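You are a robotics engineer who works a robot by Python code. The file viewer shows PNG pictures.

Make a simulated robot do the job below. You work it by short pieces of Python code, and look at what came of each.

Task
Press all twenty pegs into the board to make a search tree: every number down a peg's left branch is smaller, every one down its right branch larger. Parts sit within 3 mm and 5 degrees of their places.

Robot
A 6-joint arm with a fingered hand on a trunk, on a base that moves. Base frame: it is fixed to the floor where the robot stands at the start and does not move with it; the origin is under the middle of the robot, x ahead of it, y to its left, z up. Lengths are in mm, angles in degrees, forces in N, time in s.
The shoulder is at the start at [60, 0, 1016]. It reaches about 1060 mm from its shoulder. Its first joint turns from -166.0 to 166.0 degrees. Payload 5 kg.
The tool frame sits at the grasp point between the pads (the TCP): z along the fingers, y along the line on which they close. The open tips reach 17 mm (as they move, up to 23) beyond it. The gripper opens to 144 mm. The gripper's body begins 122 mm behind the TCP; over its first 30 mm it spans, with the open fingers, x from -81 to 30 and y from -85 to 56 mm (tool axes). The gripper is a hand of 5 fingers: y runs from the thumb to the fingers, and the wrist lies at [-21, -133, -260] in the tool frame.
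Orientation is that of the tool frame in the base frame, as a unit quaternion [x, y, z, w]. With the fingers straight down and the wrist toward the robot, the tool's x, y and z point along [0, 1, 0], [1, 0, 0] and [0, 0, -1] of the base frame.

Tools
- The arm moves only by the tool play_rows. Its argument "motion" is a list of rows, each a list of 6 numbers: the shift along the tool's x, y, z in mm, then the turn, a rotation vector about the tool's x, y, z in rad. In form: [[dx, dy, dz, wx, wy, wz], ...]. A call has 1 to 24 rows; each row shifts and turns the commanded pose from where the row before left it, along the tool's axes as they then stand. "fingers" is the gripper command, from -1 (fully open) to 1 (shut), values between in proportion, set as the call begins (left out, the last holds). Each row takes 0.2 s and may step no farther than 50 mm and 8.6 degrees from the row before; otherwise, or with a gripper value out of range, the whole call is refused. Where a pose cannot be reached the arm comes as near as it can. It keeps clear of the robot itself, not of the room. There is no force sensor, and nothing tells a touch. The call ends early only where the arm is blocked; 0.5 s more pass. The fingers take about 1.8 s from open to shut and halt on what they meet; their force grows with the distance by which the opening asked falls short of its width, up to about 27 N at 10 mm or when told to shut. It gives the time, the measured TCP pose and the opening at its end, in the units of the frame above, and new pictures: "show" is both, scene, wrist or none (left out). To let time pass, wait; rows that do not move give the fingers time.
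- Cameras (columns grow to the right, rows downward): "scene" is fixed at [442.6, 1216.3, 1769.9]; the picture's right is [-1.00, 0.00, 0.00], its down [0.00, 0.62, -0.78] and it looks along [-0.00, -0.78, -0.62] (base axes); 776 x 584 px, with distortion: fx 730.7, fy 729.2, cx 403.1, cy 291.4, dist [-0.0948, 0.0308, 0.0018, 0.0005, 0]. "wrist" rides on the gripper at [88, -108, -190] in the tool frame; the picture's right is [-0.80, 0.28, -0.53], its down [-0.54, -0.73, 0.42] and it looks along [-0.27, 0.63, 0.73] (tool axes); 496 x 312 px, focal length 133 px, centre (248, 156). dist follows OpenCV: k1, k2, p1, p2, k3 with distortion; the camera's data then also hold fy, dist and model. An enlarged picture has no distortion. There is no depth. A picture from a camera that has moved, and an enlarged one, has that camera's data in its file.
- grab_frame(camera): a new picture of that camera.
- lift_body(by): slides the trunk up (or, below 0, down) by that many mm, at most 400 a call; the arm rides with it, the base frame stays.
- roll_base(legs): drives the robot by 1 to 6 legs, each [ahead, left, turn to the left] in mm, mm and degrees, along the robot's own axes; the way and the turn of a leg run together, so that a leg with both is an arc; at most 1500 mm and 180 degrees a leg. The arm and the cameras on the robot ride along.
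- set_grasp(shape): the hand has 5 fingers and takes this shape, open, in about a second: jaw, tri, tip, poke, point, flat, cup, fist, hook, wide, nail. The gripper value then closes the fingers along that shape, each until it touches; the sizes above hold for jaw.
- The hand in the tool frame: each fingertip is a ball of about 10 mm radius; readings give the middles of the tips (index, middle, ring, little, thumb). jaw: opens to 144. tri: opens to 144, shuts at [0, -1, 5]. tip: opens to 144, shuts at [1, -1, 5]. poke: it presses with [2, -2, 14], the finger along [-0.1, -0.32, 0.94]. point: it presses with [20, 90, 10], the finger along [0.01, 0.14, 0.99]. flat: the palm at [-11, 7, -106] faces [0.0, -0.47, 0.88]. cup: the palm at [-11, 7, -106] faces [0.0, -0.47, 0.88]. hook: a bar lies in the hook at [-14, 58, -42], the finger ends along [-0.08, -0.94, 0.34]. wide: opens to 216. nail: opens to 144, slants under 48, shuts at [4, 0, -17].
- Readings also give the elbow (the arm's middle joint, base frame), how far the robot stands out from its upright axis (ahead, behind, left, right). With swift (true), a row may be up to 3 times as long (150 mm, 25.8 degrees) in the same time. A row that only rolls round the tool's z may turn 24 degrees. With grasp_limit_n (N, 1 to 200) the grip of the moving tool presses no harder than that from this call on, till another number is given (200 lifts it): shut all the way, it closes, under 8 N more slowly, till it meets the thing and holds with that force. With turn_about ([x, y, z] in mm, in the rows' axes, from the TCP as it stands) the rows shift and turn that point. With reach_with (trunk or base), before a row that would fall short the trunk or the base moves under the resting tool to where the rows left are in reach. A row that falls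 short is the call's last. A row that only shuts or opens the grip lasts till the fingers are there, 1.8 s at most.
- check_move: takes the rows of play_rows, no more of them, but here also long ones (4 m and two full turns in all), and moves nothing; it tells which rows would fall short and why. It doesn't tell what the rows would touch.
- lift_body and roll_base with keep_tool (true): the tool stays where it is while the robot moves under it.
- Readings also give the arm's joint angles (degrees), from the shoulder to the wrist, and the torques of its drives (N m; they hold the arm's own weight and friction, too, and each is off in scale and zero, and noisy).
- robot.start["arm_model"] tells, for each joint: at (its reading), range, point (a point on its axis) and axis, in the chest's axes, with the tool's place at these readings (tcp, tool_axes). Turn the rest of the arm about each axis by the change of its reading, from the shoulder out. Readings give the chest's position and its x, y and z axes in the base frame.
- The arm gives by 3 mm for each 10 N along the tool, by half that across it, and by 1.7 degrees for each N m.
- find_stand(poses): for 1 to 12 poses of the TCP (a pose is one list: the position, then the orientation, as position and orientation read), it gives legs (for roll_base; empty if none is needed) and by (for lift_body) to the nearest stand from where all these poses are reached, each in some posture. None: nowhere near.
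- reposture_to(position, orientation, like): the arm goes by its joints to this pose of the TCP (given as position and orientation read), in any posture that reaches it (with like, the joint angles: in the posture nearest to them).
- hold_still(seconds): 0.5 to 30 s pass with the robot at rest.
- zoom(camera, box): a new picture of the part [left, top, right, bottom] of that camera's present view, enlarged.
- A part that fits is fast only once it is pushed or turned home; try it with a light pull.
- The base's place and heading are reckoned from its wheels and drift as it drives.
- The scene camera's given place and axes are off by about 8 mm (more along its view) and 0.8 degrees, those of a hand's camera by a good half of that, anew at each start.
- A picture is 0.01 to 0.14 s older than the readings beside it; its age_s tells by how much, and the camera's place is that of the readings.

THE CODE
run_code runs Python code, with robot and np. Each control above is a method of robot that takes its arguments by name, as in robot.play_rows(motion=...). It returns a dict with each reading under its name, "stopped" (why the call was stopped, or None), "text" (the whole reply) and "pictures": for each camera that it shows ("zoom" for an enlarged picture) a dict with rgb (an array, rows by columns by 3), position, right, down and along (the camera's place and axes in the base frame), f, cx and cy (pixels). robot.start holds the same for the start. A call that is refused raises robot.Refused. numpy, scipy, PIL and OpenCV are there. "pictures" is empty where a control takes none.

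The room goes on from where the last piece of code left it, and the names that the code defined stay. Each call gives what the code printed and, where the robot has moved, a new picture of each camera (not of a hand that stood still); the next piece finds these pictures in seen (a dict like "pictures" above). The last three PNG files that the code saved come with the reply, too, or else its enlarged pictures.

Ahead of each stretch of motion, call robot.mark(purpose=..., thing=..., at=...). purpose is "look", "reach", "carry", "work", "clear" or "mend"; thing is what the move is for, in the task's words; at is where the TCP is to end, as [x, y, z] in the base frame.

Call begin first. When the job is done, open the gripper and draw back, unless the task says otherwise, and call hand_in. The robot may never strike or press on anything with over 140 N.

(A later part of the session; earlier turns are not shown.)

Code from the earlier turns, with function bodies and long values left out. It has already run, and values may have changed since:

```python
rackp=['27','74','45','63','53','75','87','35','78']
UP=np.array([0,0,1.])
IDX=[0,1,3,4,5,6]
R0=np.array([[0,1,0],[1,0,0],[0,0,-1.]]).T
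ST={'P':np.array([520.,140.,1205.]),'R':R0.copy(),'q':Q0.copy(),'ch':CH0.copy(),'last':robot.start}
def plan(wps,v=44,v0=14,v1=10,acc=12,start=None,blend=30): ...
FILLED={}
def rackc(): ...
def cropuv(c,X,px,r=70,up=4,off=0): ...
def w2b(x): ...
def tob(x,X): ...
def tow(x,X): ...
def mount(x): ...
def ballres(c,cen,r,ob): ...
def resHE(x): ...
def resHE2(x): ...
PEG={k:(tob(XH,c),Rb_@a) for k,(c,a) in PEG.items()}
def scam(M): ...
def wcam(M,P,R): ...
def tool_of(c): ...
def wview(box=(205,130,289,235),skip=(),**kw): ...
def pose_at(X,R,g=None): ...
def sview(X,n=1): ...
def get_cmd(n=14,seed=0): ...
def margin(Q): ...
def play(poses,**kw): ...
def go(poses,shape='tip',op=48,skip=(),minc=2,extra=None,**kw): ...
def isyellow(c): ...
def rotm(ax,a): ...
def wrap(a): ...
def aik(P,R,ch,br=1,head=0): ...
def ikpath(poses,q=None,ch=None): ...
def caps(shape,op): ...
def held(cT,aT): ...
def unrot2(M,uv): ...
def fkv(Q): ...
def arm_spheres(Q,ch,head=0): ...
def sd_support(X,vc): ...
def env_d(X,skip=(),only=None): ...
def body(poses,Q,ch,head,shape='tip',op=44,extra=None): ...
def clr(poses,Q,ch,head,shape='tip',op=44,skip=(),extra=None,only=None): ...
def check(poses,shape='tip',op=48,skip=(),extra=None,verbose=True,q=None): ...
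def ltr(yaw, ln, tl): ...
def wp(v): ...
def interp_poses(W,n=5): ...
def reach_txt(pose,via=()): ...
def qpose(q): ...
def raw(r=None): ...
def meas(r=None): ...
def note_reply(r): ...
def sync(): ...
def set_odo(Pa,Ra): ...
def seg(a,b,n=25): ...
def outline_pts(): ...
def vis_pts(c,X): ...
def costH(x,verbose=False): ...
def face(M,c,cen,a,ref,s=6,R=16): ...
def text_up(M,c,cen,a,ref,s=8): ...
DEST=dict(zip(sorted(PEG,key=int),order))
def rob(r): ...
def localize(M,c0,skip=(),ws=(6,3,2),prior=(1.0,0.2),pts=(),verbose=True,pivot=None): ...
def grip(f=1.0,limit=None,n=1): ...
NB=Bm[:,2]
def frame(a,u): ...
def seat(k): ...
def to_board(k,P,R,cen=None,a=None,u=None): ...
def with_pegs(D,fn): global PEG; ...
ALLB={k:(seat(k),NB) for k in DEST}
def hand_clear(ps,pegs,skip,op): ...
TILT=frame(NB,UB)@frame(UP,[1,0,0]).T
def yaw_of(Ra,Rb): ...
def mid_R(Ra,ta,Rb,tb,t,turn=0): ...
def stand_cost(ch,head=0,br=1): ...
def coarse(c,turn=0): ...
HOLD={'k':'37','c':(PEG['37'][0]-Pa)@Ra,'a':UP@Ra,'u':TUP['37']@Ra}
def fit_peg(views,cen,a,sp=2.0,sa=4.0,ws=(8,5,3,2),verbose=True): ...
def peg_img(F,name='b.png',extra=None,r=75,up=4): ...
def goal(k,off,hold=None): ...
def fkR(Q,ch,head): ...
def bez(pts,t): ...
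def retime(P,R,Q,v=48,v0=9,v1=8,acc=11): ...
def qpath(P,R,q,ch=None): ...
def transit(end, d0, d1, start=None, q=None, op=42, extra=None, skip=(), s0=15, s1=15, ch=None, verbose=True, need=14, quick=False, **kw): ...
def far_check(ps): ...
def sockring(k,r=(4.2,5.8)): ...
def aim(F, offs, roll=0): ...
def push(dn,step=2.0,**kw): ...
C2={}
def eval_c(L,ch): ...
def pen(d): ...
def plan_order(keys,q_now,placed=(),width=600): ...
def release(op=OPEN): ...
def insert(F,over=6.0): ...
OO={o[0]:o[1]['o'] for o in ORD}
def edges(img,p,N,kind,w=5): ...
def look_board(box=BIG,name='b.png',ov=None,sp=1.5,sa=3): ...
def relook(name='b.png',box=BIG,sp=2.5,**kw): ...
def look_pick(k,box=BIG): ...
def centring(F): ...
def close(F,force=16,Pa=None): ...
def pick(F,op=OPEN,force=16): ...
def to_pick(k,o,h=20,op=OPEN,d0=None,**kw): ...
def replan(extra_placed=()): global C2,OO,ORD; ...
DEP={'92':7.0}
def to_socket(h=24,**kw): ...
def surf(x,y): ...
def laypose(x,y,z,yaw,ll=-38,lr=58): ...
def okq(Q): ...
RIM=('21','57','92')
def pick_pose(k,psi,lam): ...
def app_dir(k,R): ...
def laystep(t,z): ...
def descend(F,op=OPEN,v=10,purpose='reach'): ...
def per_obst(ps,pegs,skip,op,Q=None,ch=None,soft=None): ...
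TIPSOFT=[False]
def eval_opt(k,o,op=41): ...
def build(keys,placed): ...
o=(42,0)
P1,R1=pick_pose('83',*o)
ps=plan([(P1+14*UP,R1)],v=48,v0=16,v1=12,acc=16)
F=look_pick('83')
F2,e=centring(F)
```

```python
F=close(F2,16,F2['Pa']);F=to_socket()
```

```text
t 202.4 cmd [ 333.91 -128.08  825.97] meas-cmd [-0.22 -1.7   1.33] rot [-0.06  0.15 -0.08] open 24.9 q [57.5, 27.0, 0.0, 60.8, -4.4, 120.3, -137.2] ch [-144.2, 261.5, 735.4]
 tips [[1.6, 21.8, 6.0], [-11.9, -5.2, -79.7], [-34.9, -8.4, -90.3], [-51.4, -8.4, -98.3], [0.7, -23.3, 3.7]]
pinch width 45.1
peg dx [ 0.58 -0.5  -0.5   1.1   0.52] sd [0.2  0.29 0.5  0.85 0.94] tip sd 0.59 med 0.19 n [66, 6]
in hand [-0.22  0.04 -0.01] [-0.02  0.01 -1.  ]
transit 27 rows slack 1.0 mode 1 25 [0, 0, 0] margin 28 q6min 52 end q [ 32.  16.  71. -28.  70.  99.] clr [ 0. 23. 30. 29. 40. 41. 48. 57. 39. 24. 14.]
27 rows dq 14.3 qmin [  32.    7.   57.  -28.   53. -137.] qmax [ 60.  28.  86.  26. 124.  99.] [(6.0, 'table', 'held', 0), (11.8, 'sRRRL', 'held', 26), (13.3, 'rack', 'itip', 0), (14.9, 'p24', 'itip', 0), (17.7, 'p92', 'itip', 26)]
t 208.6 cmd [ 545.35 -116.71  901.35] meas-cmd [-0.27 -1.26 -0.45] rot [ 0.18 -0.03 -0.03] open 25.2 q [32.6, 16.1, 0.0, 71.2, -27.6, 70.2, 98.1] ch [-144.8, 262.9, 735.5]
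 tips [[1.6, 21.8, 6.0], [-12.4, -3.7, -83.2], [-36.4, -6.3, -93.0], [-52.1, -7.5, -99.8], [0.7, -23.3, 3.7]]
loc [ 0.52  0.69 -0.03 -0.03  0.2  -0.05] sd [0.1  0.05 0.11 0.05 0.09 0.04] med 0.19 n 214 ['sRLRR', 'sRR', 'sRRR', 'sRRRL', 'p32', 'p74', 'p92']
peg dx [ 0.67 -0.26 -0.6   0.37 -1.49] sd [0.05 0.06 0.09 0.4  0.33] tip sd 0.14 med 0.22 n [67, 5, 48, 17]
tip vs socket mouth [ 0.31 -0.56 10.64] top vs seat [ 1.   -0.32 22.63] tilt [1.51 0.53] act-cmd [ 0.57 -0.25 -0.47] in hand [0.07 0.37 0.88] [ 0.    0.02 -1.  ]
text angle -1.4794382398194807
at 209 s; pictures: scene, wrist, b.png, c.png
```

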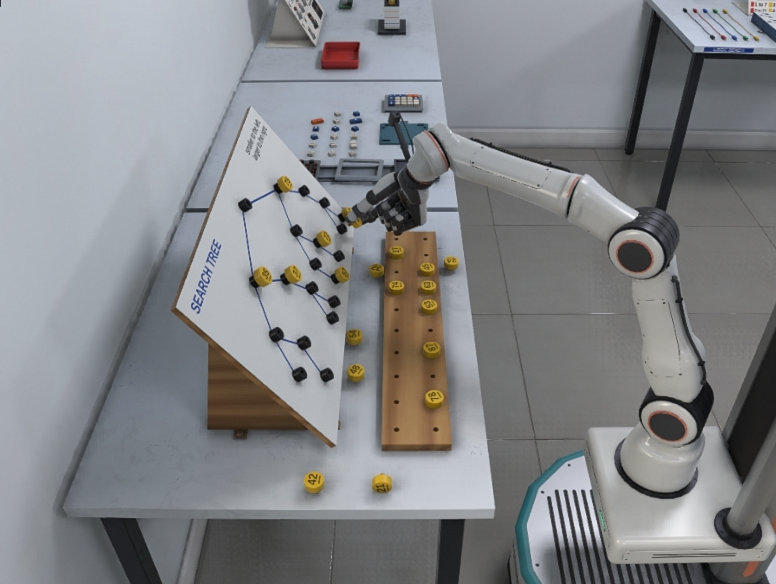

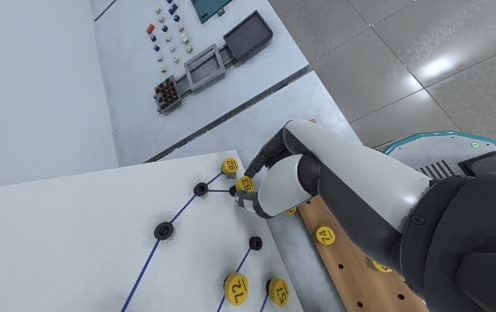

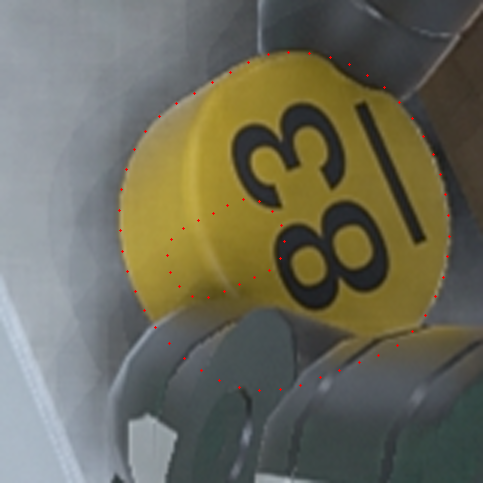

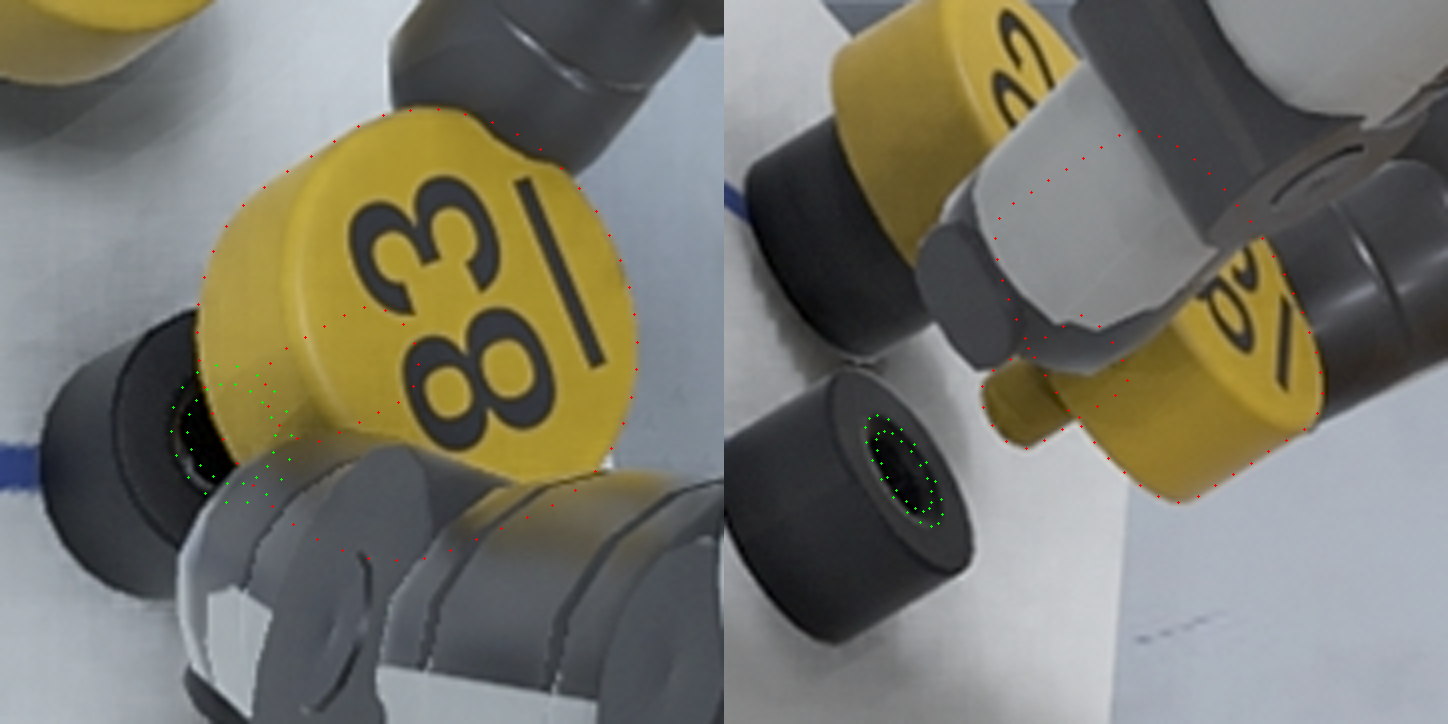

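```python
ok,F2=insert(F);assert ok
for psi in(-60,-65,-70,-80,-90):
  for lam in(-10,-5,0,10):
    pb=to_board('24',*pick_pose('24',psi,lam));e=eval_opt('24',(psi,lam));print(psi,lam,e[0],e[1][:2],e[2],e[3],aik(*pb,ST['ch']+[0,0,100],1,ST['head'])[0,IDX].round())
```

```text
14 rows dq 3.7 qmin [ 30.  15.  71. -30.  66. 102.] qmax [ 31.  18.  73. -30.  67. 104.] [(6.0, 'p92', 'idip', 9), (8.3, 'board', 'ttip', 9), (15.4, 'sRRRR', 'itip', 9), (26.4, 'suppR', 'itip', 9), (28.2, 'p27', 'l2', 9)]
t 211.6 cmd [ 563.09 -115.45  889.29] meas-cmd [ 1.4  -1.53 -0.89] rot [ 0.18 -0.05 -0.16] open 23.9 q [30.7, 17.3, 0.0, 72.1, -29.6, 66.1, 102.9] ch [-144.5, 262.8, 735.5]
 tips [[0.6, 23.3, 5.6], [-12.4, -3.7, -83.2], [-36.4, -6.3, -93.0], [-52.1, -7.5, -99.8], [0.8, -22.7, 4.2]]
loc [ 0.11  1.09  0.47 -0.1   0.12 -0.01] sd [0.07 0.05 0.11 0.05 0.1  0.05] med 0.16 n 163 ['sRLRR', 'sRR', 'sRRR', 'sRRRL', 'p32', 'p92']
peg dx [-0.04  0.05 -0.54  0.66 -0.25] sd [0.06 0.07 0.1  0.52 0.38] tip sd 0.18 med 0.21 n [69, 5, 50, 0]
tip vs socket mouth [ -0.23   0.11 -12.1 ] top vs seat [-0.16  0.36 -0.1 ] tilt [0.15 0.56] act-cmd [ 0.46  0.52 -1.48] in hand [-0.23  0.63  1.16] [ 0.02  0.02 -1.  ]
83 SEATED
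-60 -10 (3.6, 'rack', 14.7, 'table') (12.9, 'board') [ 42.  -9. 106. -19.  52.  10.] [-18.  36.  28. -71. 125. 136.] [-18.  25.  60. -57.  98. 160.]
-60 -5 (3.6, 'rack', 14.6, 'table') (12.8, 'board') [ 39.  -8. 104. -27.  56.  13.] [-16.  36.  25. -68. 127. 130.] [-16.  24.  60. -52.  97. 154.]
-60 0 (3.7, 'rack', 14.6, 'table') (12.8, 'board') [ 36.  -6. 102. -35.  60.  16.] [-14.  39.  19. -67. 132. 122.] [-14.  24.  59. -47.  98. 148.]
-60 10 (3.2, 'rack', 14.5, 'table') (12.7, 'board') [ 30.  -3.  99. -48.  68.  18.] [-10.  42. -50. -64. 142. 107.] [-10.  25.  55. -40. 101. 134.]
-65 -10 (6.0, 'rack', 14.7, 'table') (12.9, 'board') [ 40.  -9. 106. -25.  54.  19.] [-17.  42.  16. -74. 134. 131.] [-17.  26.  58. -54.  99. 161.]
-65 -5 (6.0, 'rack', 14.6, 'table') (12.8, 'board') [ 37.  -7. 104. -32.  58.  21.] [-15.  43. -50. -72. 138. 124.] [-15.  25.  58. -49.  99. 156.]
-65 0 (6.0, 'rack', 14.6, 'table') (12.8, 'board') [ 34.  -6. 102. -40.  62.  23.] [-13.  43. -50. -68. 139. 120.] [-13.  24.  57. -44.  99. 150.]
-65 10 (5.4, 'rack', 14.5, 'table') (12.7, 'board') [ 29.  -1.  97. -52.  72.  23.] [ -8.  42. -50. -60. 141. 111.] [ -8.  25.  55. -36. 101. 137.]
-70 -10 (8.5, 'rack', 14.7, 'table') (12.9, 'board') [ 38.  -9. 106. -31.  55.  28.] [-16.  44. -50. -74. 139. 131.] [-16.  26.  55. -51. 101. 163.]
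-70 -5 (8.6, 'rack', 14.6, 'table') (12.8, 'board') [ 35.  -7. 103. -38.  60.  29.] [-14.  43. -50. -69. 139. 128.] [-14.  25.  56. -46. 100. 158.]
-70 0 (8.5, 'rack', 14.6, 'table') (12.8, 'board') [ 33.  -5. 101. -44.  66.  29.] [-12.  42. -50. -65. 139. 124.] [-12.  25.  56. -41.  99. 152.]
-70 10 (7.9, 'rack', 14.5, 'table') (12.7, 'board') [ 28.   0.  96. -55.  76.  27.] [ -7.  42. -50. -56. 141. 115.] [ -7.  25.  55. -33. 101. 140.]
-80 -10 (13.9, 'rack', 14.7, 'table') (12.9, 'board') [ 34.  -8. 105. -41.  61.  43.] [-14.  43. -50. -68. 141. 138.] [-14.  28.  52. -45. 103. 166.]
-80 -5 (14.0, 'rack', 14.6, 'table') (12.8, 'board') [ 32.  -5. 102. -47.  67.  41.] [-12.  43. -50. -63. 140. 135.] [-12.  26.  54. -40. 101. 162.]
-80 0 (13.9, 'rack', 14.6, 'table') (12.8, 'board') [ 30.  -3.  99. -52.  73.  39.] [-10.  42. -50. -58. 139. 132.] [-10.  25.  55. -35.  99. 157.]
-80 10 (13.3, 'rack', 14.5, 'table') (12.7, 'board') [ 27.   3.  92. -61.  85.  34.] [ -5.  42. -50. -48. 139. 125.] [ -5.  24.  56. -25.  99. 145.]
-90 -10 (14.7, 'table', 18.4, 'rack') (12.9, 'board') [ 31.  -6. 103. -50.  69.  54.] [-11.  43. -50. -61. 141. 146.] [-11.  29.  49. -39. 104. 170.]
-90 -5 (14.6, 'table', 18.3, 'rack') (12.8, 'board') [ 30.  -3.  99. -54.  75.  51.] [ -9.  42. -50. -55. 139. 144.] [ -9.  26.  52. -33. 101. 167.]
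-90 0 (14.6, 'table', 18.2, 'rack') (12.8, 'board') [ 28.   0.  96. -58.  81.  47.] [ -7.  42. -50. -50. 138. 141.] [ -7.  25.  55. -27.  98. 162.]
-90 10 (14.5, 'table', 17.9, 'rack') (12.7, 'board') [ 26.   7.  88. -66.  94.  39.] [ -3.  42. -50. -39. 136. 135.] [ -3.  23.  58. -17.  96. 151.]
at 212 s; pictures: scene, wrist, b.png
```

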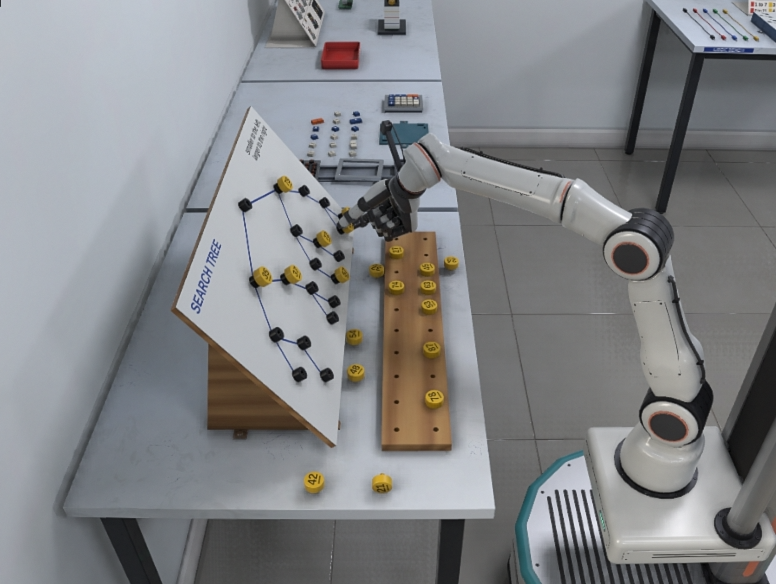

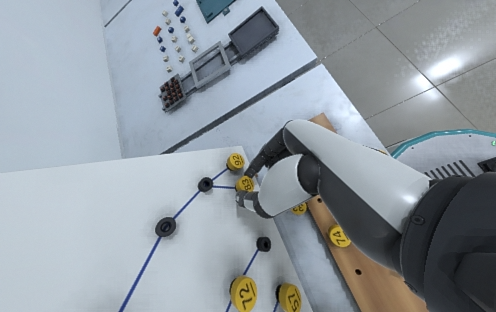

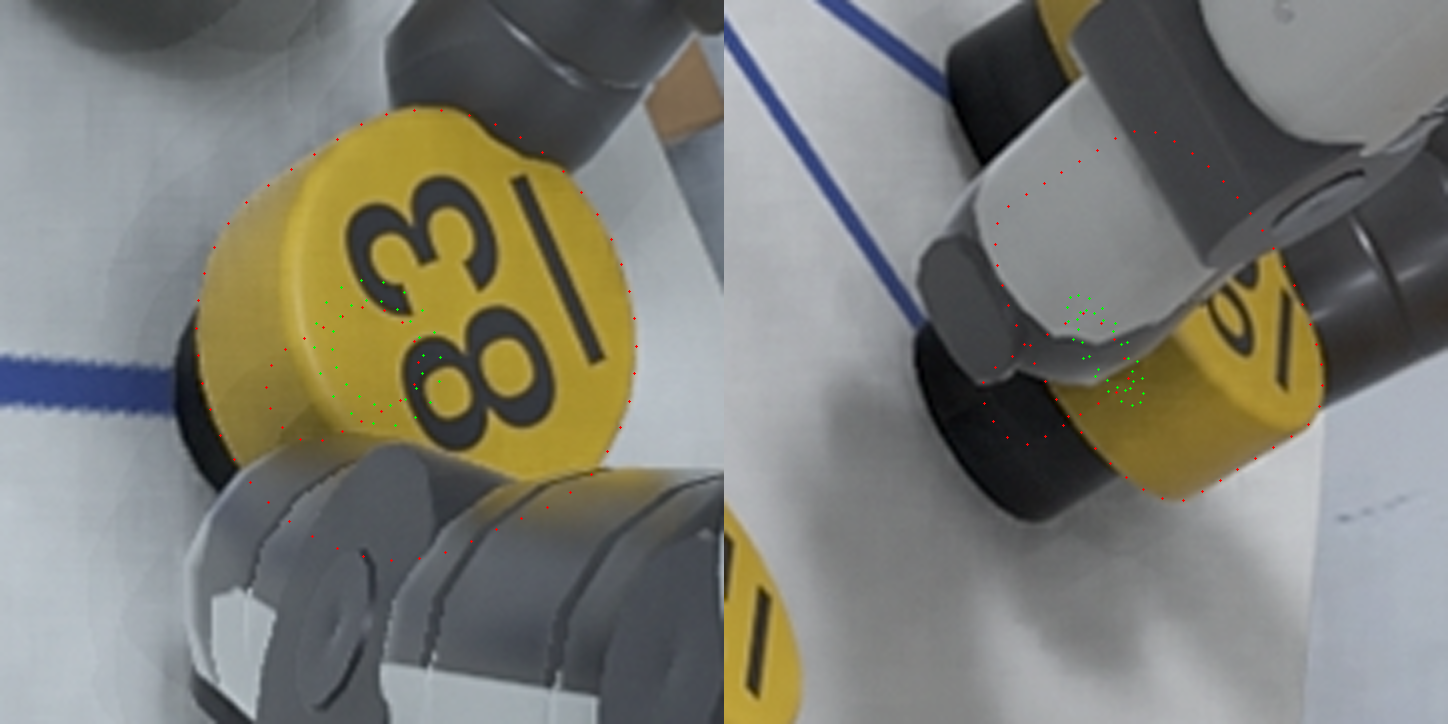

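```python
release()
placed=tuple(FILLED.values());keys=[k for k in DEST if k not in placed and k!='24']
for k in keys: C2[k]=[c for c in C2[k] if c['rem'].get('24',99)>6]
ORD,g=plan_order(keys,ST['q'],placed=placed,width=300);print(g);done=set(placed);OO={o[0]:o[1]['o'] for o in ORD}
for k,c,cst,qa,qb in ORD:
    print(k,DEST[k],c['o'],'rho',round(c['rho']),'fix',round(c['fix'],1),{j:round(float(v),1) for j,v in c['rem'].items() if j not in done},{j:round(float(v),1) for j,v in c['pla'].items() if j in done},qa[IDX].round(),qb[IDX].round());done.add(k)
pb=to_board('24',*pick_pose('24',-75,0));print({j:round(float(v[0]),1) for j,v in per_obst([pb],ALLB,('p24','sLL'),41).items() if v[0]<25})
```

```text
73.63003612976479
54 RLL (-90, -10) rho -93 fix 5.1 {} {'72': 7.8} [ -3.  17.  76. -68.  98.  71.] [  8.  -1. 104. -80.  37. 147.]
63 RL (-120, 0) rho -124 fix 13.3 {} {} [ 13.  14.  78. -78. 122.  62.] [ 12.  19.  58. -48.  81. 106.]
48 LRRR (-90, 0) rho -65 fix 3.7 {} {} [-12.  27.  61. -79. 123.  56.] [   5.   -8.  120. -109.   33.  151.]
87 RRR (-95, 0) rho -118 fix 13.3 {} {} [ -9.   3.  92. -75. 117.  65.] [ 31.  21.  64. -31.  59.  92.]
27 LLRL (-100, 0) rho -111 fix 13.3 {} {} [ 24.  25.  63. -67. 101.  46.] [-23.   4.  95. -74.  81. 142.]
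78 RR (-90, 0) rho -114 fix 13.3 {} {} [-24.   7.  87. -79. 126.  67.] [ 26.  25.  52. -37.  67.  89.]
32 LLR (-90, 0) rho -162 fix 8.3 {} {} [ 18.  24.  65. -64.  95.  46.] [-10.  18.  59. -46. 103. 143.]
74 RLRR (-100, 0) rho -104 fix 13.3 {} {} [ 12.  17.  73. -71. 107.  55.] [ 20.   2.  99. -49.  38. 116.]
42 LRRL (-15, 20) rho -12 fix 10.7 {} {} [-32.  38.  46. -70.  99.  10.] [  -0.   -9.  126. -149.   41.  131.]
45 LRR (-115, 0) rho -133 fix 13.3 {} {} [ 20.  15.  76. -74. 112.  58.] [  1.  10.  75. -51.  82. 125.]
53 0 (-65, 0) rho -91 fix 13.3 {} {} [ 11.  -8. 103. -54.  77.  41.] [  2.  28.  37. -60.  76.  87.]
21 LLL (4, 60) rho -5 fix 5.8 {} {} [-47.  31.  70. -99. 110.  -7.] [   6.    0.  116.  123.   52. -134.]
{'board': 13.8, 'p32': 12.3}
at 213 s; pictures: scene, wrist
```

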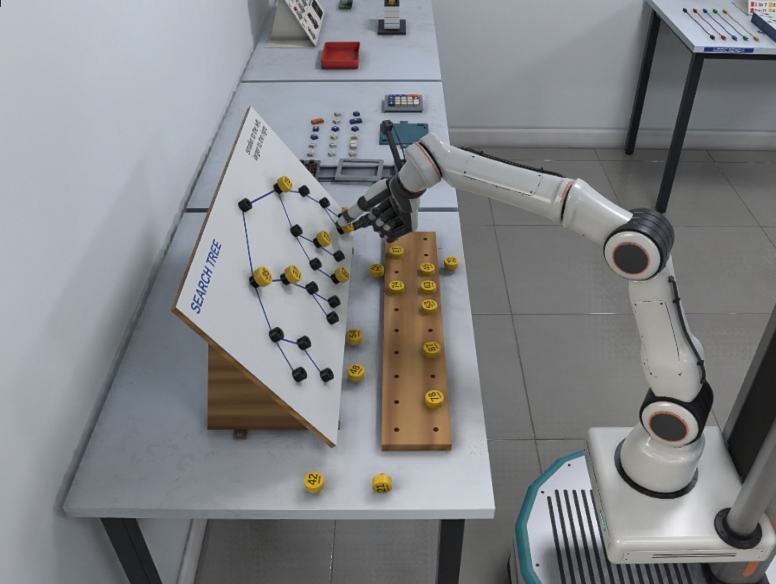

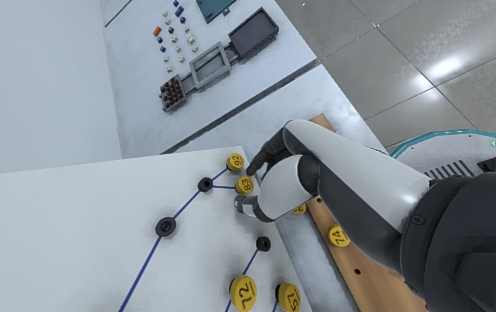

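```python
P1,R1=pick_pose('54',*OO['54']);d=app_dir('54',R1)
for h in(0,5,10,20): print(h,[t[:3] for t in clr([(P1+h*d,R1)],None,None,0,op=41)[:4]])
F=to_pick('54',OO['54'])
```

```text
0 [(5.1, 'board', 'idip'), (5.9, 'p54', 'ttip'), (9.7, 'table', 'itip'), (15.1, 'sLRRR', 'idip')]
5 [(5.9, 'p54', 'ttip'), (6.6, 'board', 'ttip'), (14.4, 'table', 'itip'), (16.4, 'sLRRR', 'idip')]
10 [(6.5, 'p54', 'ttip'), (8.0, 'board', 'ttip'), (17.8, 'sLRRR', 'idip'), (19.1, 'table', 'itip')]
20 [(11.2, 'p54', 'itip'), (12.5, 'board', 'ttip'), (20.9, 'sLRRR', 'idip'), (28.5, 'table', 'itip')]
option ((5.1, 'board', 12.7, 'table'), (7.9, 'p72', 10.9, 'board'), array([ -3.,  17.,  76., -68.,  98.,  71.]), array([  8.,  -1., 104., -80.,  37., 147.]))
transit 12 rows slack 1.0 mode 1 25 [-50, 0, 50] margin 28 q6min 66 end q [ -3.  16.  75. -69. 100.  68.] clr [ 6. 14. 24. 39. 53. 40. 42. 37. 31. 20. 13.]
12 rows dq 5.8 qmin [ -3.   7.  73. -69.  66.  68.] qmax [ 31.  16.  78. -30. 101. 102.] [(7.5, 'p83', 'itip', 0), (10.0, 'p92', 'itip', 0), (11.2, 'p54', 'itip', 11), (12.5, 'board', 'ttip', 11), (19.7, 'sRRRL', 'itip', 0)]
t 216.0 cmd [533.77 172.84 843.3 ] meas-cmd [ 0.44 -0.1   1.3 ] rot [-0.11  0.02 -0.03] open 41.3 q [-3.0, 16.0, 0.0, 75.0, -68.7, 100.1, 68.3] ch [-142.8, 263.2, 736.0]
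 tips [[0.2, 30.9, 6.5], [-12.4, -4.7, -66.9], [-34.6, -9.8, -78.4], [-51.1, -11.0, -88.4], [-0.7, -32.3, 4.6]]
loc [ 0.45  0.42 -1.17 -0.03  0.1   0.08] sd [0.03 0.04 0.04 0.01 0.02 0.01] med 0.26 n 527 ['sLRR', 'sLRRL', 'sLRRR', 'sRL', 'sRLL', 'sRLRR', 'sRR', 'sRRR', 'p27', 'p32', 'p54', 'p48', 'p87', 'p37', 'p57', 'p72', 'p92', 'p83']
peg dx [-0.09 -0.2  -0.16 -0.07 -0.12] sd [0.05 0.11 0.16 0.67 0.88] tip sd 0.31 med 0.16 n [72, 3, 39, 0]
act-cmd [0.89 0.32 0.13] [-0.14  0.12  0.04]
at 216 s; pictures: scene, wrist, a.png
```

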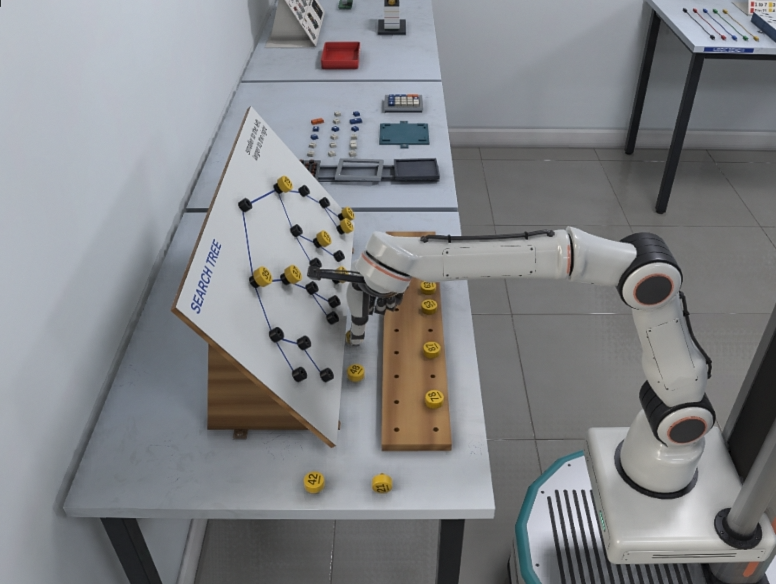

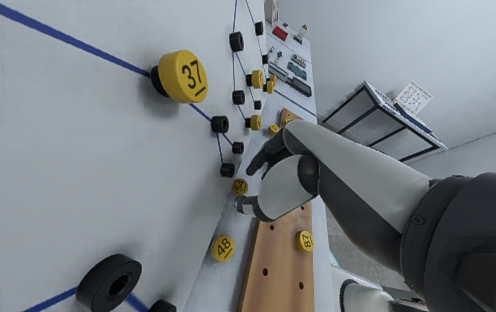

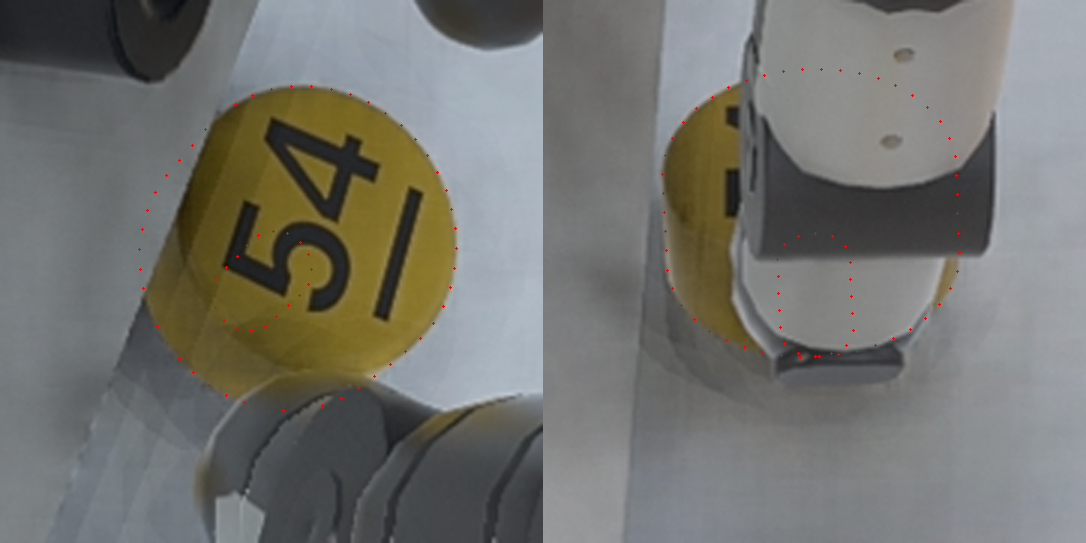

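```python
F=pick(F);HOLD['d']=np.array([-0.6,0,0.8]);F=to_socket()
```

```text
4 rows dq 1.1 qmin [ -3.  16.  76. -68.  97.  69.] qmax [ -3.  17.  77. -68.  99.  71.] [(5.5, 'p54', 'ttip', 3), (5.8, 'board', 'idip', 3), (9.5, 'table', 'itip', 3), (16.0, 'sLRRR', 'idip', 3), (28.9, 'p48', 'tmid', 3)]
drift in descent [-1.22  1.22 -0.6 ] [[0.2, 30.9, 6.5], [-0.7, -32.3, 4.6]]
loc [ 1.34  0.02  0.31 -0.05 -0.02  0.04] sd [0.03 0.04 0.03 0.01 0.02 0.01] med 0.27 n 515 ['sLRR', 'sLRRL', 'sLRRR', 'sRL', 'sRLL', 'sRLRR', 'sRR', 'sRRR', 'p27', 'p32', 'p54', 'p48', 'p87', 'p37', 'p57', 'p72', 'p92', 'p83']
peg dx [-0.2  -0.31 -0.45 -0.03  0.33] sd [0.07 0.13 0.21 0.83 1.18] tip sd 0.45 med 0.24 n [76, 2, 23, 0]
act-cmd [0.56 1.13 1.02] [-0.05 -0.    0.02]
off the planned pinch (tool axes) [-0.17 -0.81 -0.94]
t 220.1 cmd [539.48 172.52 824.3 ] meas-cmd [2.22 0.01 2.1 ] rot [-0.   -0.1  -0.02] open 27.2 q [-2.9, 16.9, 0.0, 76.3, -67.7, 97.6, 70.7] ch [-142.7, 263.2, 736.0]
 tips [[1.5, 21.9, 5.4], [-12.2, -3.6, -83.4], [-34.9, -5.6, -93.6], [-51.3, -7.1, -99.6], [1.4, -23.6, 3.7]]
pinch width 45.5
peg dx [-0.24 -0.28  0.31  0.79  0.6 ] sd [0.32 0.42 0.59 1.4  1.76] tip sd 0.67 med 0.19 n [48, 3]
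in hand [0.9  0.6  0.32] [ 0.16  0.01 -0.99]
transit 12 rows slack 1.0 mode 1 25 [0, 0, 0] margin 15 q6min 39 end q [  8.  -5. 106. -77.  39. 142.] clr [-2. 13. 21. 29. 25. 26. 32. 37. 29. 23. 14.]
12 rows dq 10.9 qmin [ -3.  -6.  77. -77.  39.  70.] qmax [  8.  16. 106. -62.  99. 142.] [(3.0, 'table', 'held', 0), (6.6, 'board', 'held', 0), (11.8, 'sRLL', 'held', 11), (18.5, 'sLRRR', 'idip', 0), (29.8, 'sLRRL', 'held', 3)]
t 222.9 cmd [578.93  85.38 953.14] meas-cmd [-0.56 -1.57  1.56] rot [ 0.04 -0.04  0.02] open 27.1 q [7.7, -4.8, 0.0, 105.4, -76.4, 39.0, 141.5] ch [-143.0, 263.1, 736.0]
 tips [[1.5, 21.9, 5.4], [-12.2, -3.6, -83.4], [-34.9, -5.6, -93.6], [-51.3, -7.1, -99.6], [1.4, -23.6, 3.7]]
loc [ 1.3   1.6  -0.71  0.07  0.02 -0.09] sd [0.07 0.04 0.08 0.02 0.04 0.03] med 0.21 n 325 ['s0', 'sLRR', 'sLRRR', 'sRL', 'sRLL', 'sRR', 'sRRR', 'p37', 'p75', 'p72', 'p92', 'p83']
peg dx [-0.56  0.42  0.97  0.77  0.77] sd [0.06 0.1  0.09 0.35 0.39] tip sd 0.17 med 0.19 n [74, 3, 50, 13]
tip vs socket mouth [-0.19  1.34 12.9 ] top vs seat [-0.53  1.68 24.9 ] tilt [-0.76  0.75] act-cmd [-0.02  1.12 -0.11] in hand [ 1.58  0.07 -0.6 ] [ 0.17 -0.   -0.98]
text angle 1.8076254881361948
at 223 s; pictures: scene, wrist, a.png, b.png, c.png
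```

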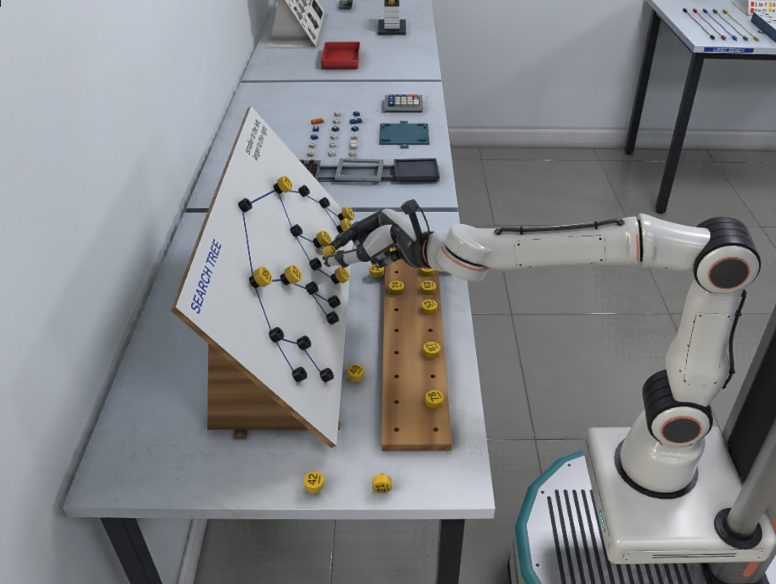

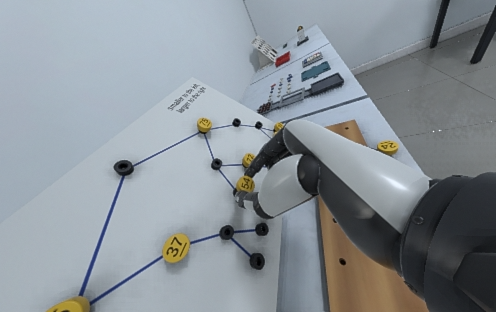

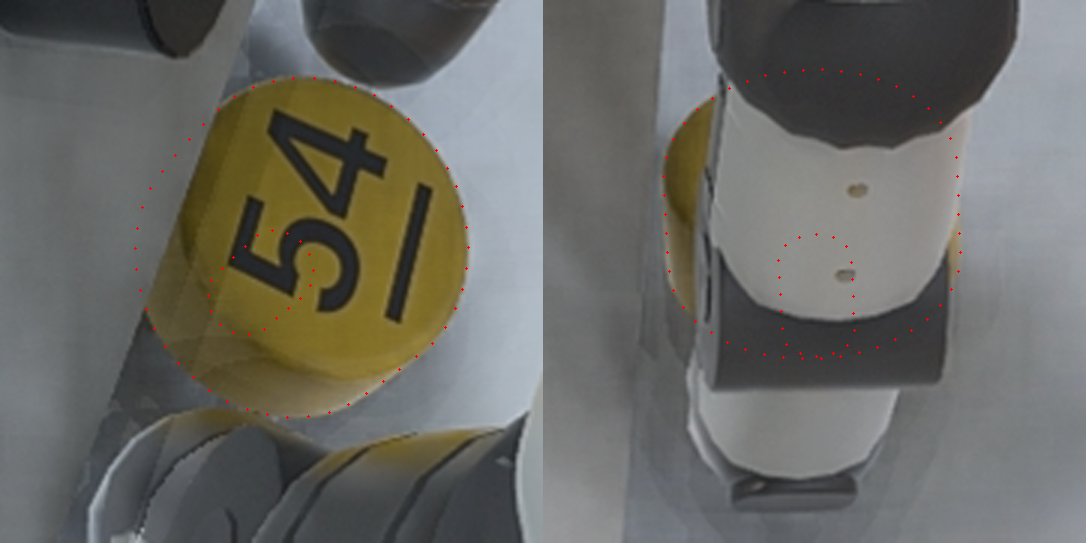

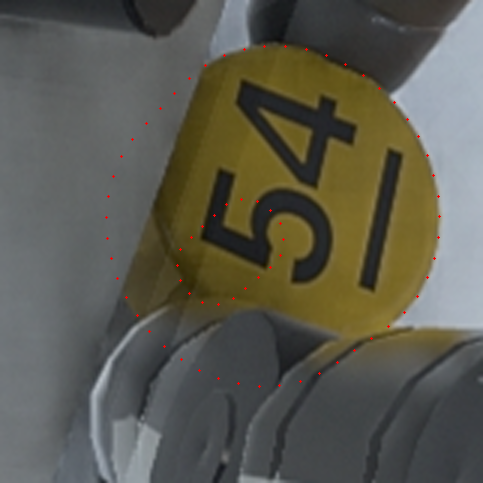

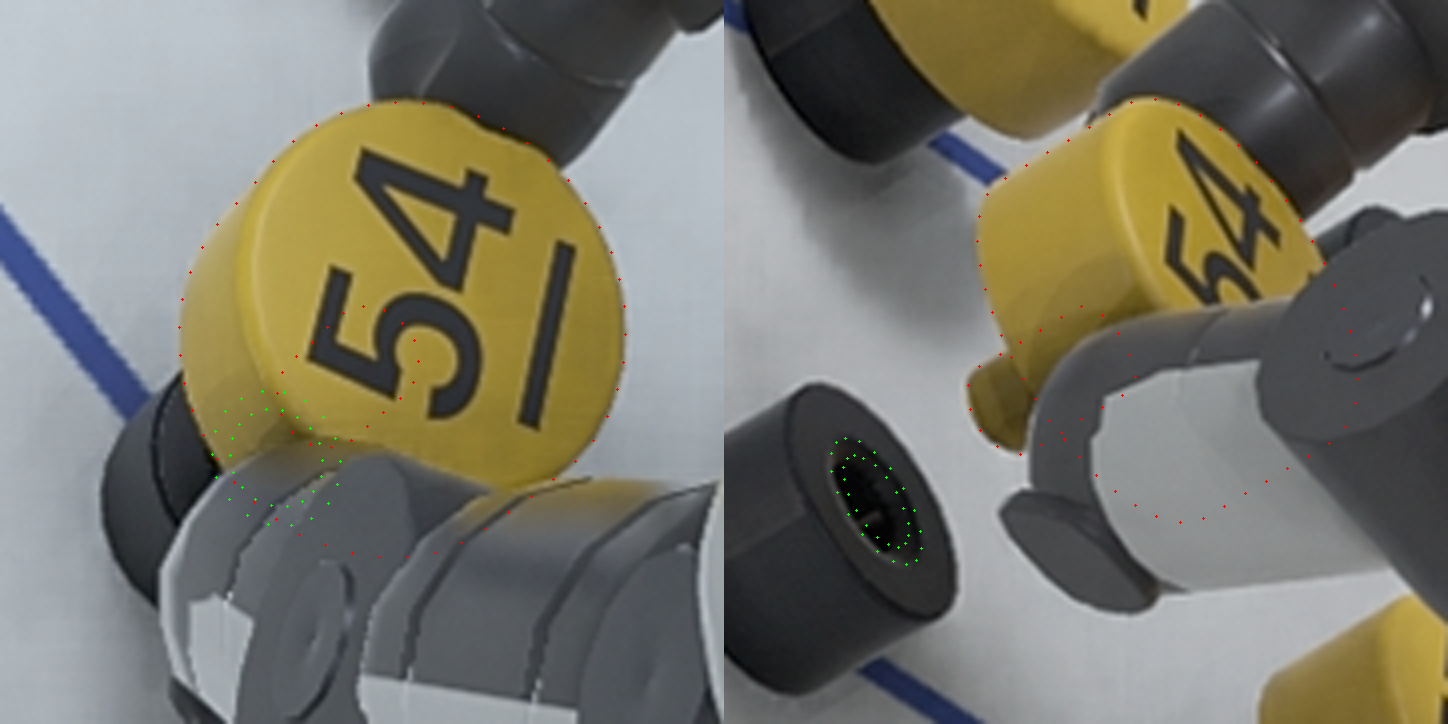

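```python
ok,F2=insert(F);assert ok
release();F=to_pick('63',OO['63'])
```

```text
14 rows dq 2.5 qmin [  7.  -4. 104. -79.  38. 144.] qmax [  8.  -1. 106. -76.  39. 147.] [(6.1, 'board', 'itip', 9), (11.0, 'p72', 'idip', 9), (22.0, 'sRLR', 'idip', 9), (23.1, 'sLRR', 'ttip', 9), (30.2, 'p57', 'm2', 9)]
t 226.0 cmd [597.44  85.16 938.18] meas-cmd [1.04 0.35 0.52] rot [0.26 0.04 0.02] open 26.6 q [7.6, -1.6, 0.0, 104.0, -77.5, 38.2, 145.8] ch [-142.7, 263.0, 736.0]
 tips [[1.5, 21.9, 5.4], [-12.2, -3.6, -83.4], [-34.9, -5.6, -93.6], [-51.3, -7.1, -99.6], [1.4, -23.6, 3.7]]
loc [ 0.34 -0.29 -0.32 -0.23 -0.02 -0.14] sd [0.07 0.04 0.06 0.02 0.04 0.02] med 0.24 n 312 ['s0', 'sLRR', 'sLRRR', 'sRL', 'sRR', 'sRRR', 'p37', 'p75', 'p72', 'p92', 'p83']
peg dx [ 0.3   0.2   0.09  0.04 -0.23] sd [0.08 0.11 0.11 0.53 0.41] tip sd 0.24 med 0.22 n [76, 3, 52, 0]
tip vs socket mouth [ -0.29   0.04 -11.91] top vs seat [-0.22  0.08  0.09] tilt [0.15 0.08] act-cmd [-0.04  0.95 -1.01] in hand [ 1.78 -0.12 -0.36] [ 0.17  0.   -0.98]
54 SEATED
option ((9.6, 'p45', 11.8, 'p53'), (14.5, 'board', 19.3, 'p72'), array([ 13.,  14.,  78., -78., 122.,  63.]), array([ 12.,  18.,  59., -48.,  80., 106.]))
transit 13 rows slack 1.0 mode 1 25 [0, 0, 0] margin 16 q6min 38 end q [ 13.  14.  75. -80. 125.  59.] clr [ 6. 13. 23. 37. 55. 67. 60. 47. 32. 23. 15.]
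13 rows dq 12.3 qmin [  7.  -5.  74. -81.  38.  58.] qmax [ 13.  14. 105. -61. 126. 145.] [(7.1, 'p54', 'ttip', 0), (13.9, 'p63', 'itip', 12), (16.0, 'p72', 'itip', 0), (18.6, 'p45', 'itip', 12), (18.6, 'sRLL', 'itip', 0)]
t 230.4 cmd [395.18  25.87 854.18] meas-cmd [ 0.46 -0.68  0.52] rot [ 0.49 -0.37 -0.04] open 41.6 q [13.8, 14.3, 0.0, 74.4, -79.6, 125.4, 58.5] ch [-142.8, 262.9, 736.0]
 tips [[0.1, 30.6, 6.0], [-12.2, -5.3, -67.2], [-34.9, -10.2, -78.7], [-52.1, -11.5, -87.0], [0.0, -31.8, 4.0]]
loc [ 0.45  0.52  0.91 -0.17  0.05 -0.06] sd [0.04 0.05 0.08 0.04 0.03 0.02] med 0.29 n 338 ['sRLRR', 'p27', 'p32', 'p74', 'p24', 'p45', 'p63', 'p53', 'p57', 'p92', 'p83']
peg dx [-0.   -0.11 -0.26  0.97 -0.19] sd [0.06 0.07 0.09 0.59 0.39] tip sd 0.22 med 0.26 n [73, 0, 72, 2]
act-cmd [ 0.92 -0.16  1.43] [ 0.32 -0.32 -0.1 ]
at 230 s; pictures: scene, wrist, b.png, a.png
```

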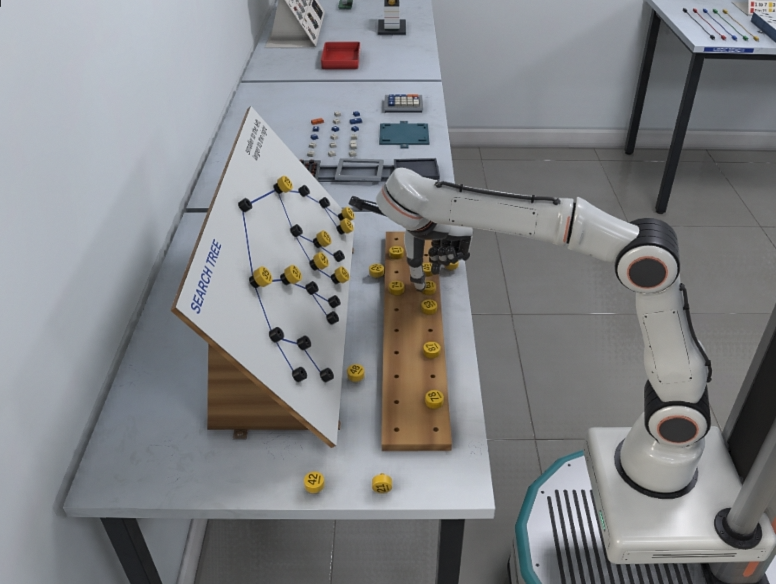

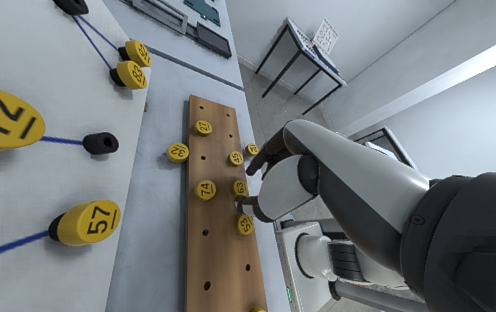

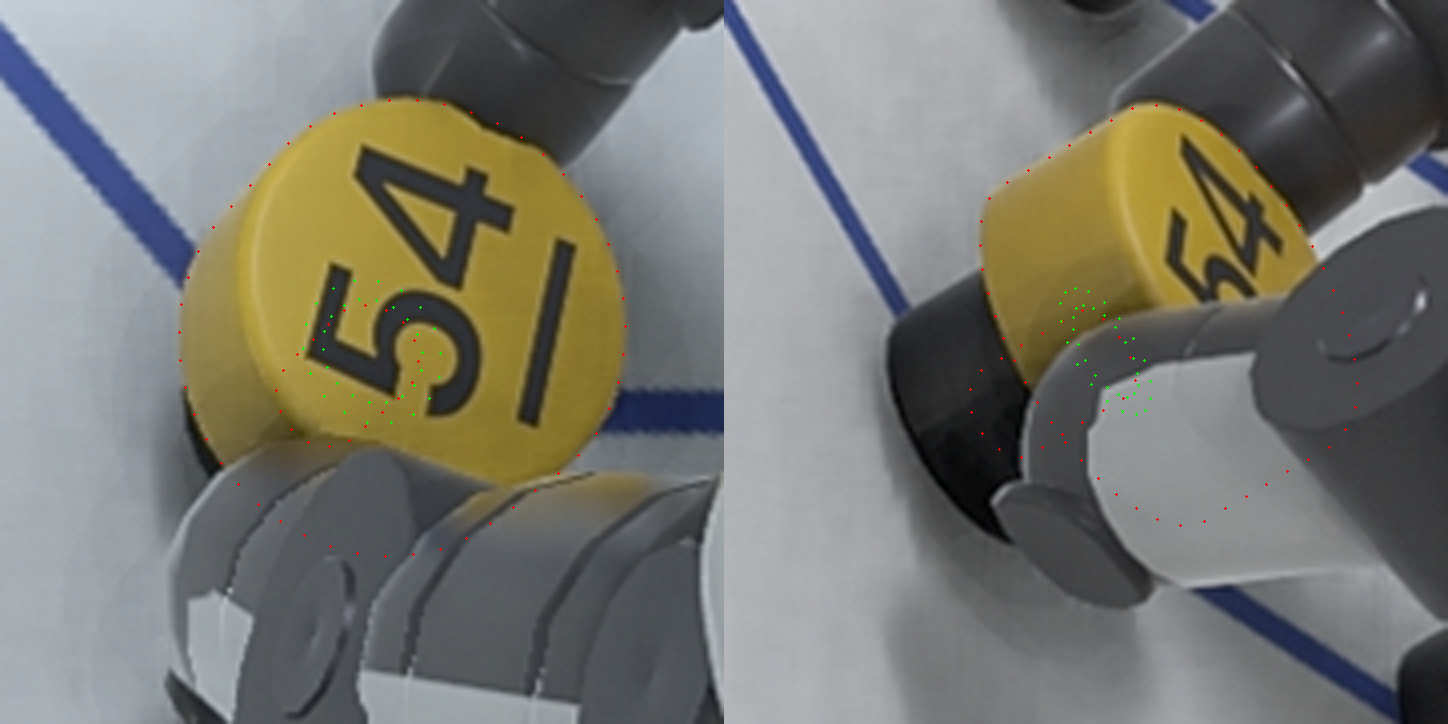

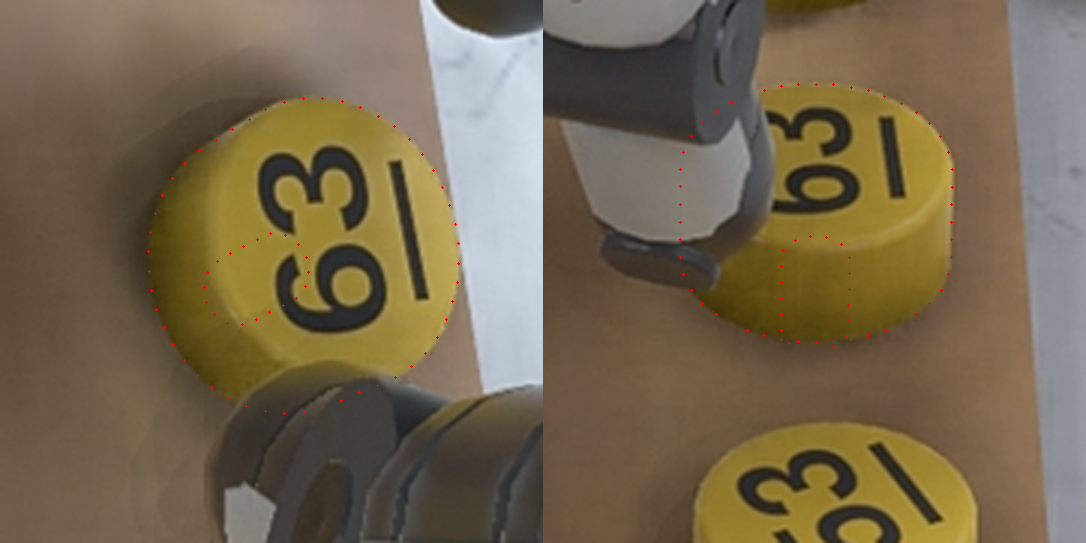

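```python
F=pick(F);F=to_socket()
```

```text
4 rows dq 1.6 qmin [ 13.  14.  76. -79. 121.  60.] qmax [ 13.  14.  79. -77. 124.  63.] [(-0.1, 'rack', 'itip', 3), (5.5, 'p63', 'ttip', 2), (9.0, 'p45', 'idip', 3), (11.0, 'p53', 'ttip', 3), (17.8, 'table', 'itip', 3)]
drift in descent [ 0.42 -0.76  2.13] [[0.1, 30.6, 6.0], [0.0, -31.8, 4.0]]
t 233.7 cmd [394.27  26.03 832.75] meas-cmd [ 0.78 -1.84  2.75] rot [ 0.16 -0.28 -0.04] open 24.3 q [13.7, 13.8, 0.0, 78.0, -77.3, 121.4, 62.7] ch [-143.0, 262.9, 736.1]
 tips [[0.2, 21.7, 5.6], [-11.6, -4.7, -81.9], [-35.0, -7.5, -91.5], [-51.5, -7.7, -99.6], [0.2, -24.4, 3.2]]
pinch width 46.1
peg dx [ 0.01 -0.42  0.2   0.27  1.32] sd [0.29 0.38 0.57 1.16 1.35] tip sd 0.69 med 0.16 n [41, 0]
in hand [-0.02 -0.28  2.9 ] [-0.    0.02 -1.  ]
transit 12 rows slack 1.0 mode 1 25 [0, 0, 0] margin 33 q6min 83 end q [ 11.  16.  59. -50.  83. 105.] clr [-13.   9.  26.  37.  60.  69.  59.  42.  38.  24.  14.]
12 rows dq 6.8 qmin [ 11.  12.  57. -80.  83.  59.] qmax [ 14.  16.  78. -50. 125. 105.] [(-8.3, 'rack', 'held', 0), (9.6, 'table', 'held', 0), (11.8, 'sRL', 'held', 11), (14.6, 'p45', 'idip', 0), (14.9, 'p53', 'ttip', 0)]
t 236.6 cmd [ 614.24   47.4  1007.77] meas-cmd [ 0.92 -1.4   1.33] rot [-0.04 -0.14  0.15] open 24.2 q [11.8, 16.4, 0.0, 58.8, -49.3, 83.1, 104.2] ch [-142.8, 262.9, 736.0]
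 tips [[0.2, 21.7, 5.6], [-12.5, -4.4, -84.2], [-35.9, -6.0, -92.9], [-51.5, -7.7, -99.6], [0.2, -24.4, 3.2]]
loc [ 0.58  0.39  0.18  0.07  0.   -0.08] sd [0.11 0.11 0.1  0.04 0.06 0.02] med 0.24 n 332 ['sLRR', 'sLRRL', 'sLRRR', 'sRL', 'sRR', 'sRRR', 'p75', 'p72', 'p92', 'p83']
peg dx [ 0.27 -0.09 -0.85  0.67 -0.33] sd [0.06 0.09 0.11 0.58 0.44] tip sd 0.21 med 0.29 n [61, 0, 39, 10]
tip vs socket mouth [ 0.96  1.39 10.95] top vs seat [ 1.15  1.63 22.95] tilt [0.41 0.53] act-cmd [ 1.02  2.09 -0.35] in hand [-0.33  0.07  3.61] [ 0.01  0.02 -1.  ]
text angle -1.5434607558784632
at 237 s; pictures: scene, wrist, b.png, c.png
```

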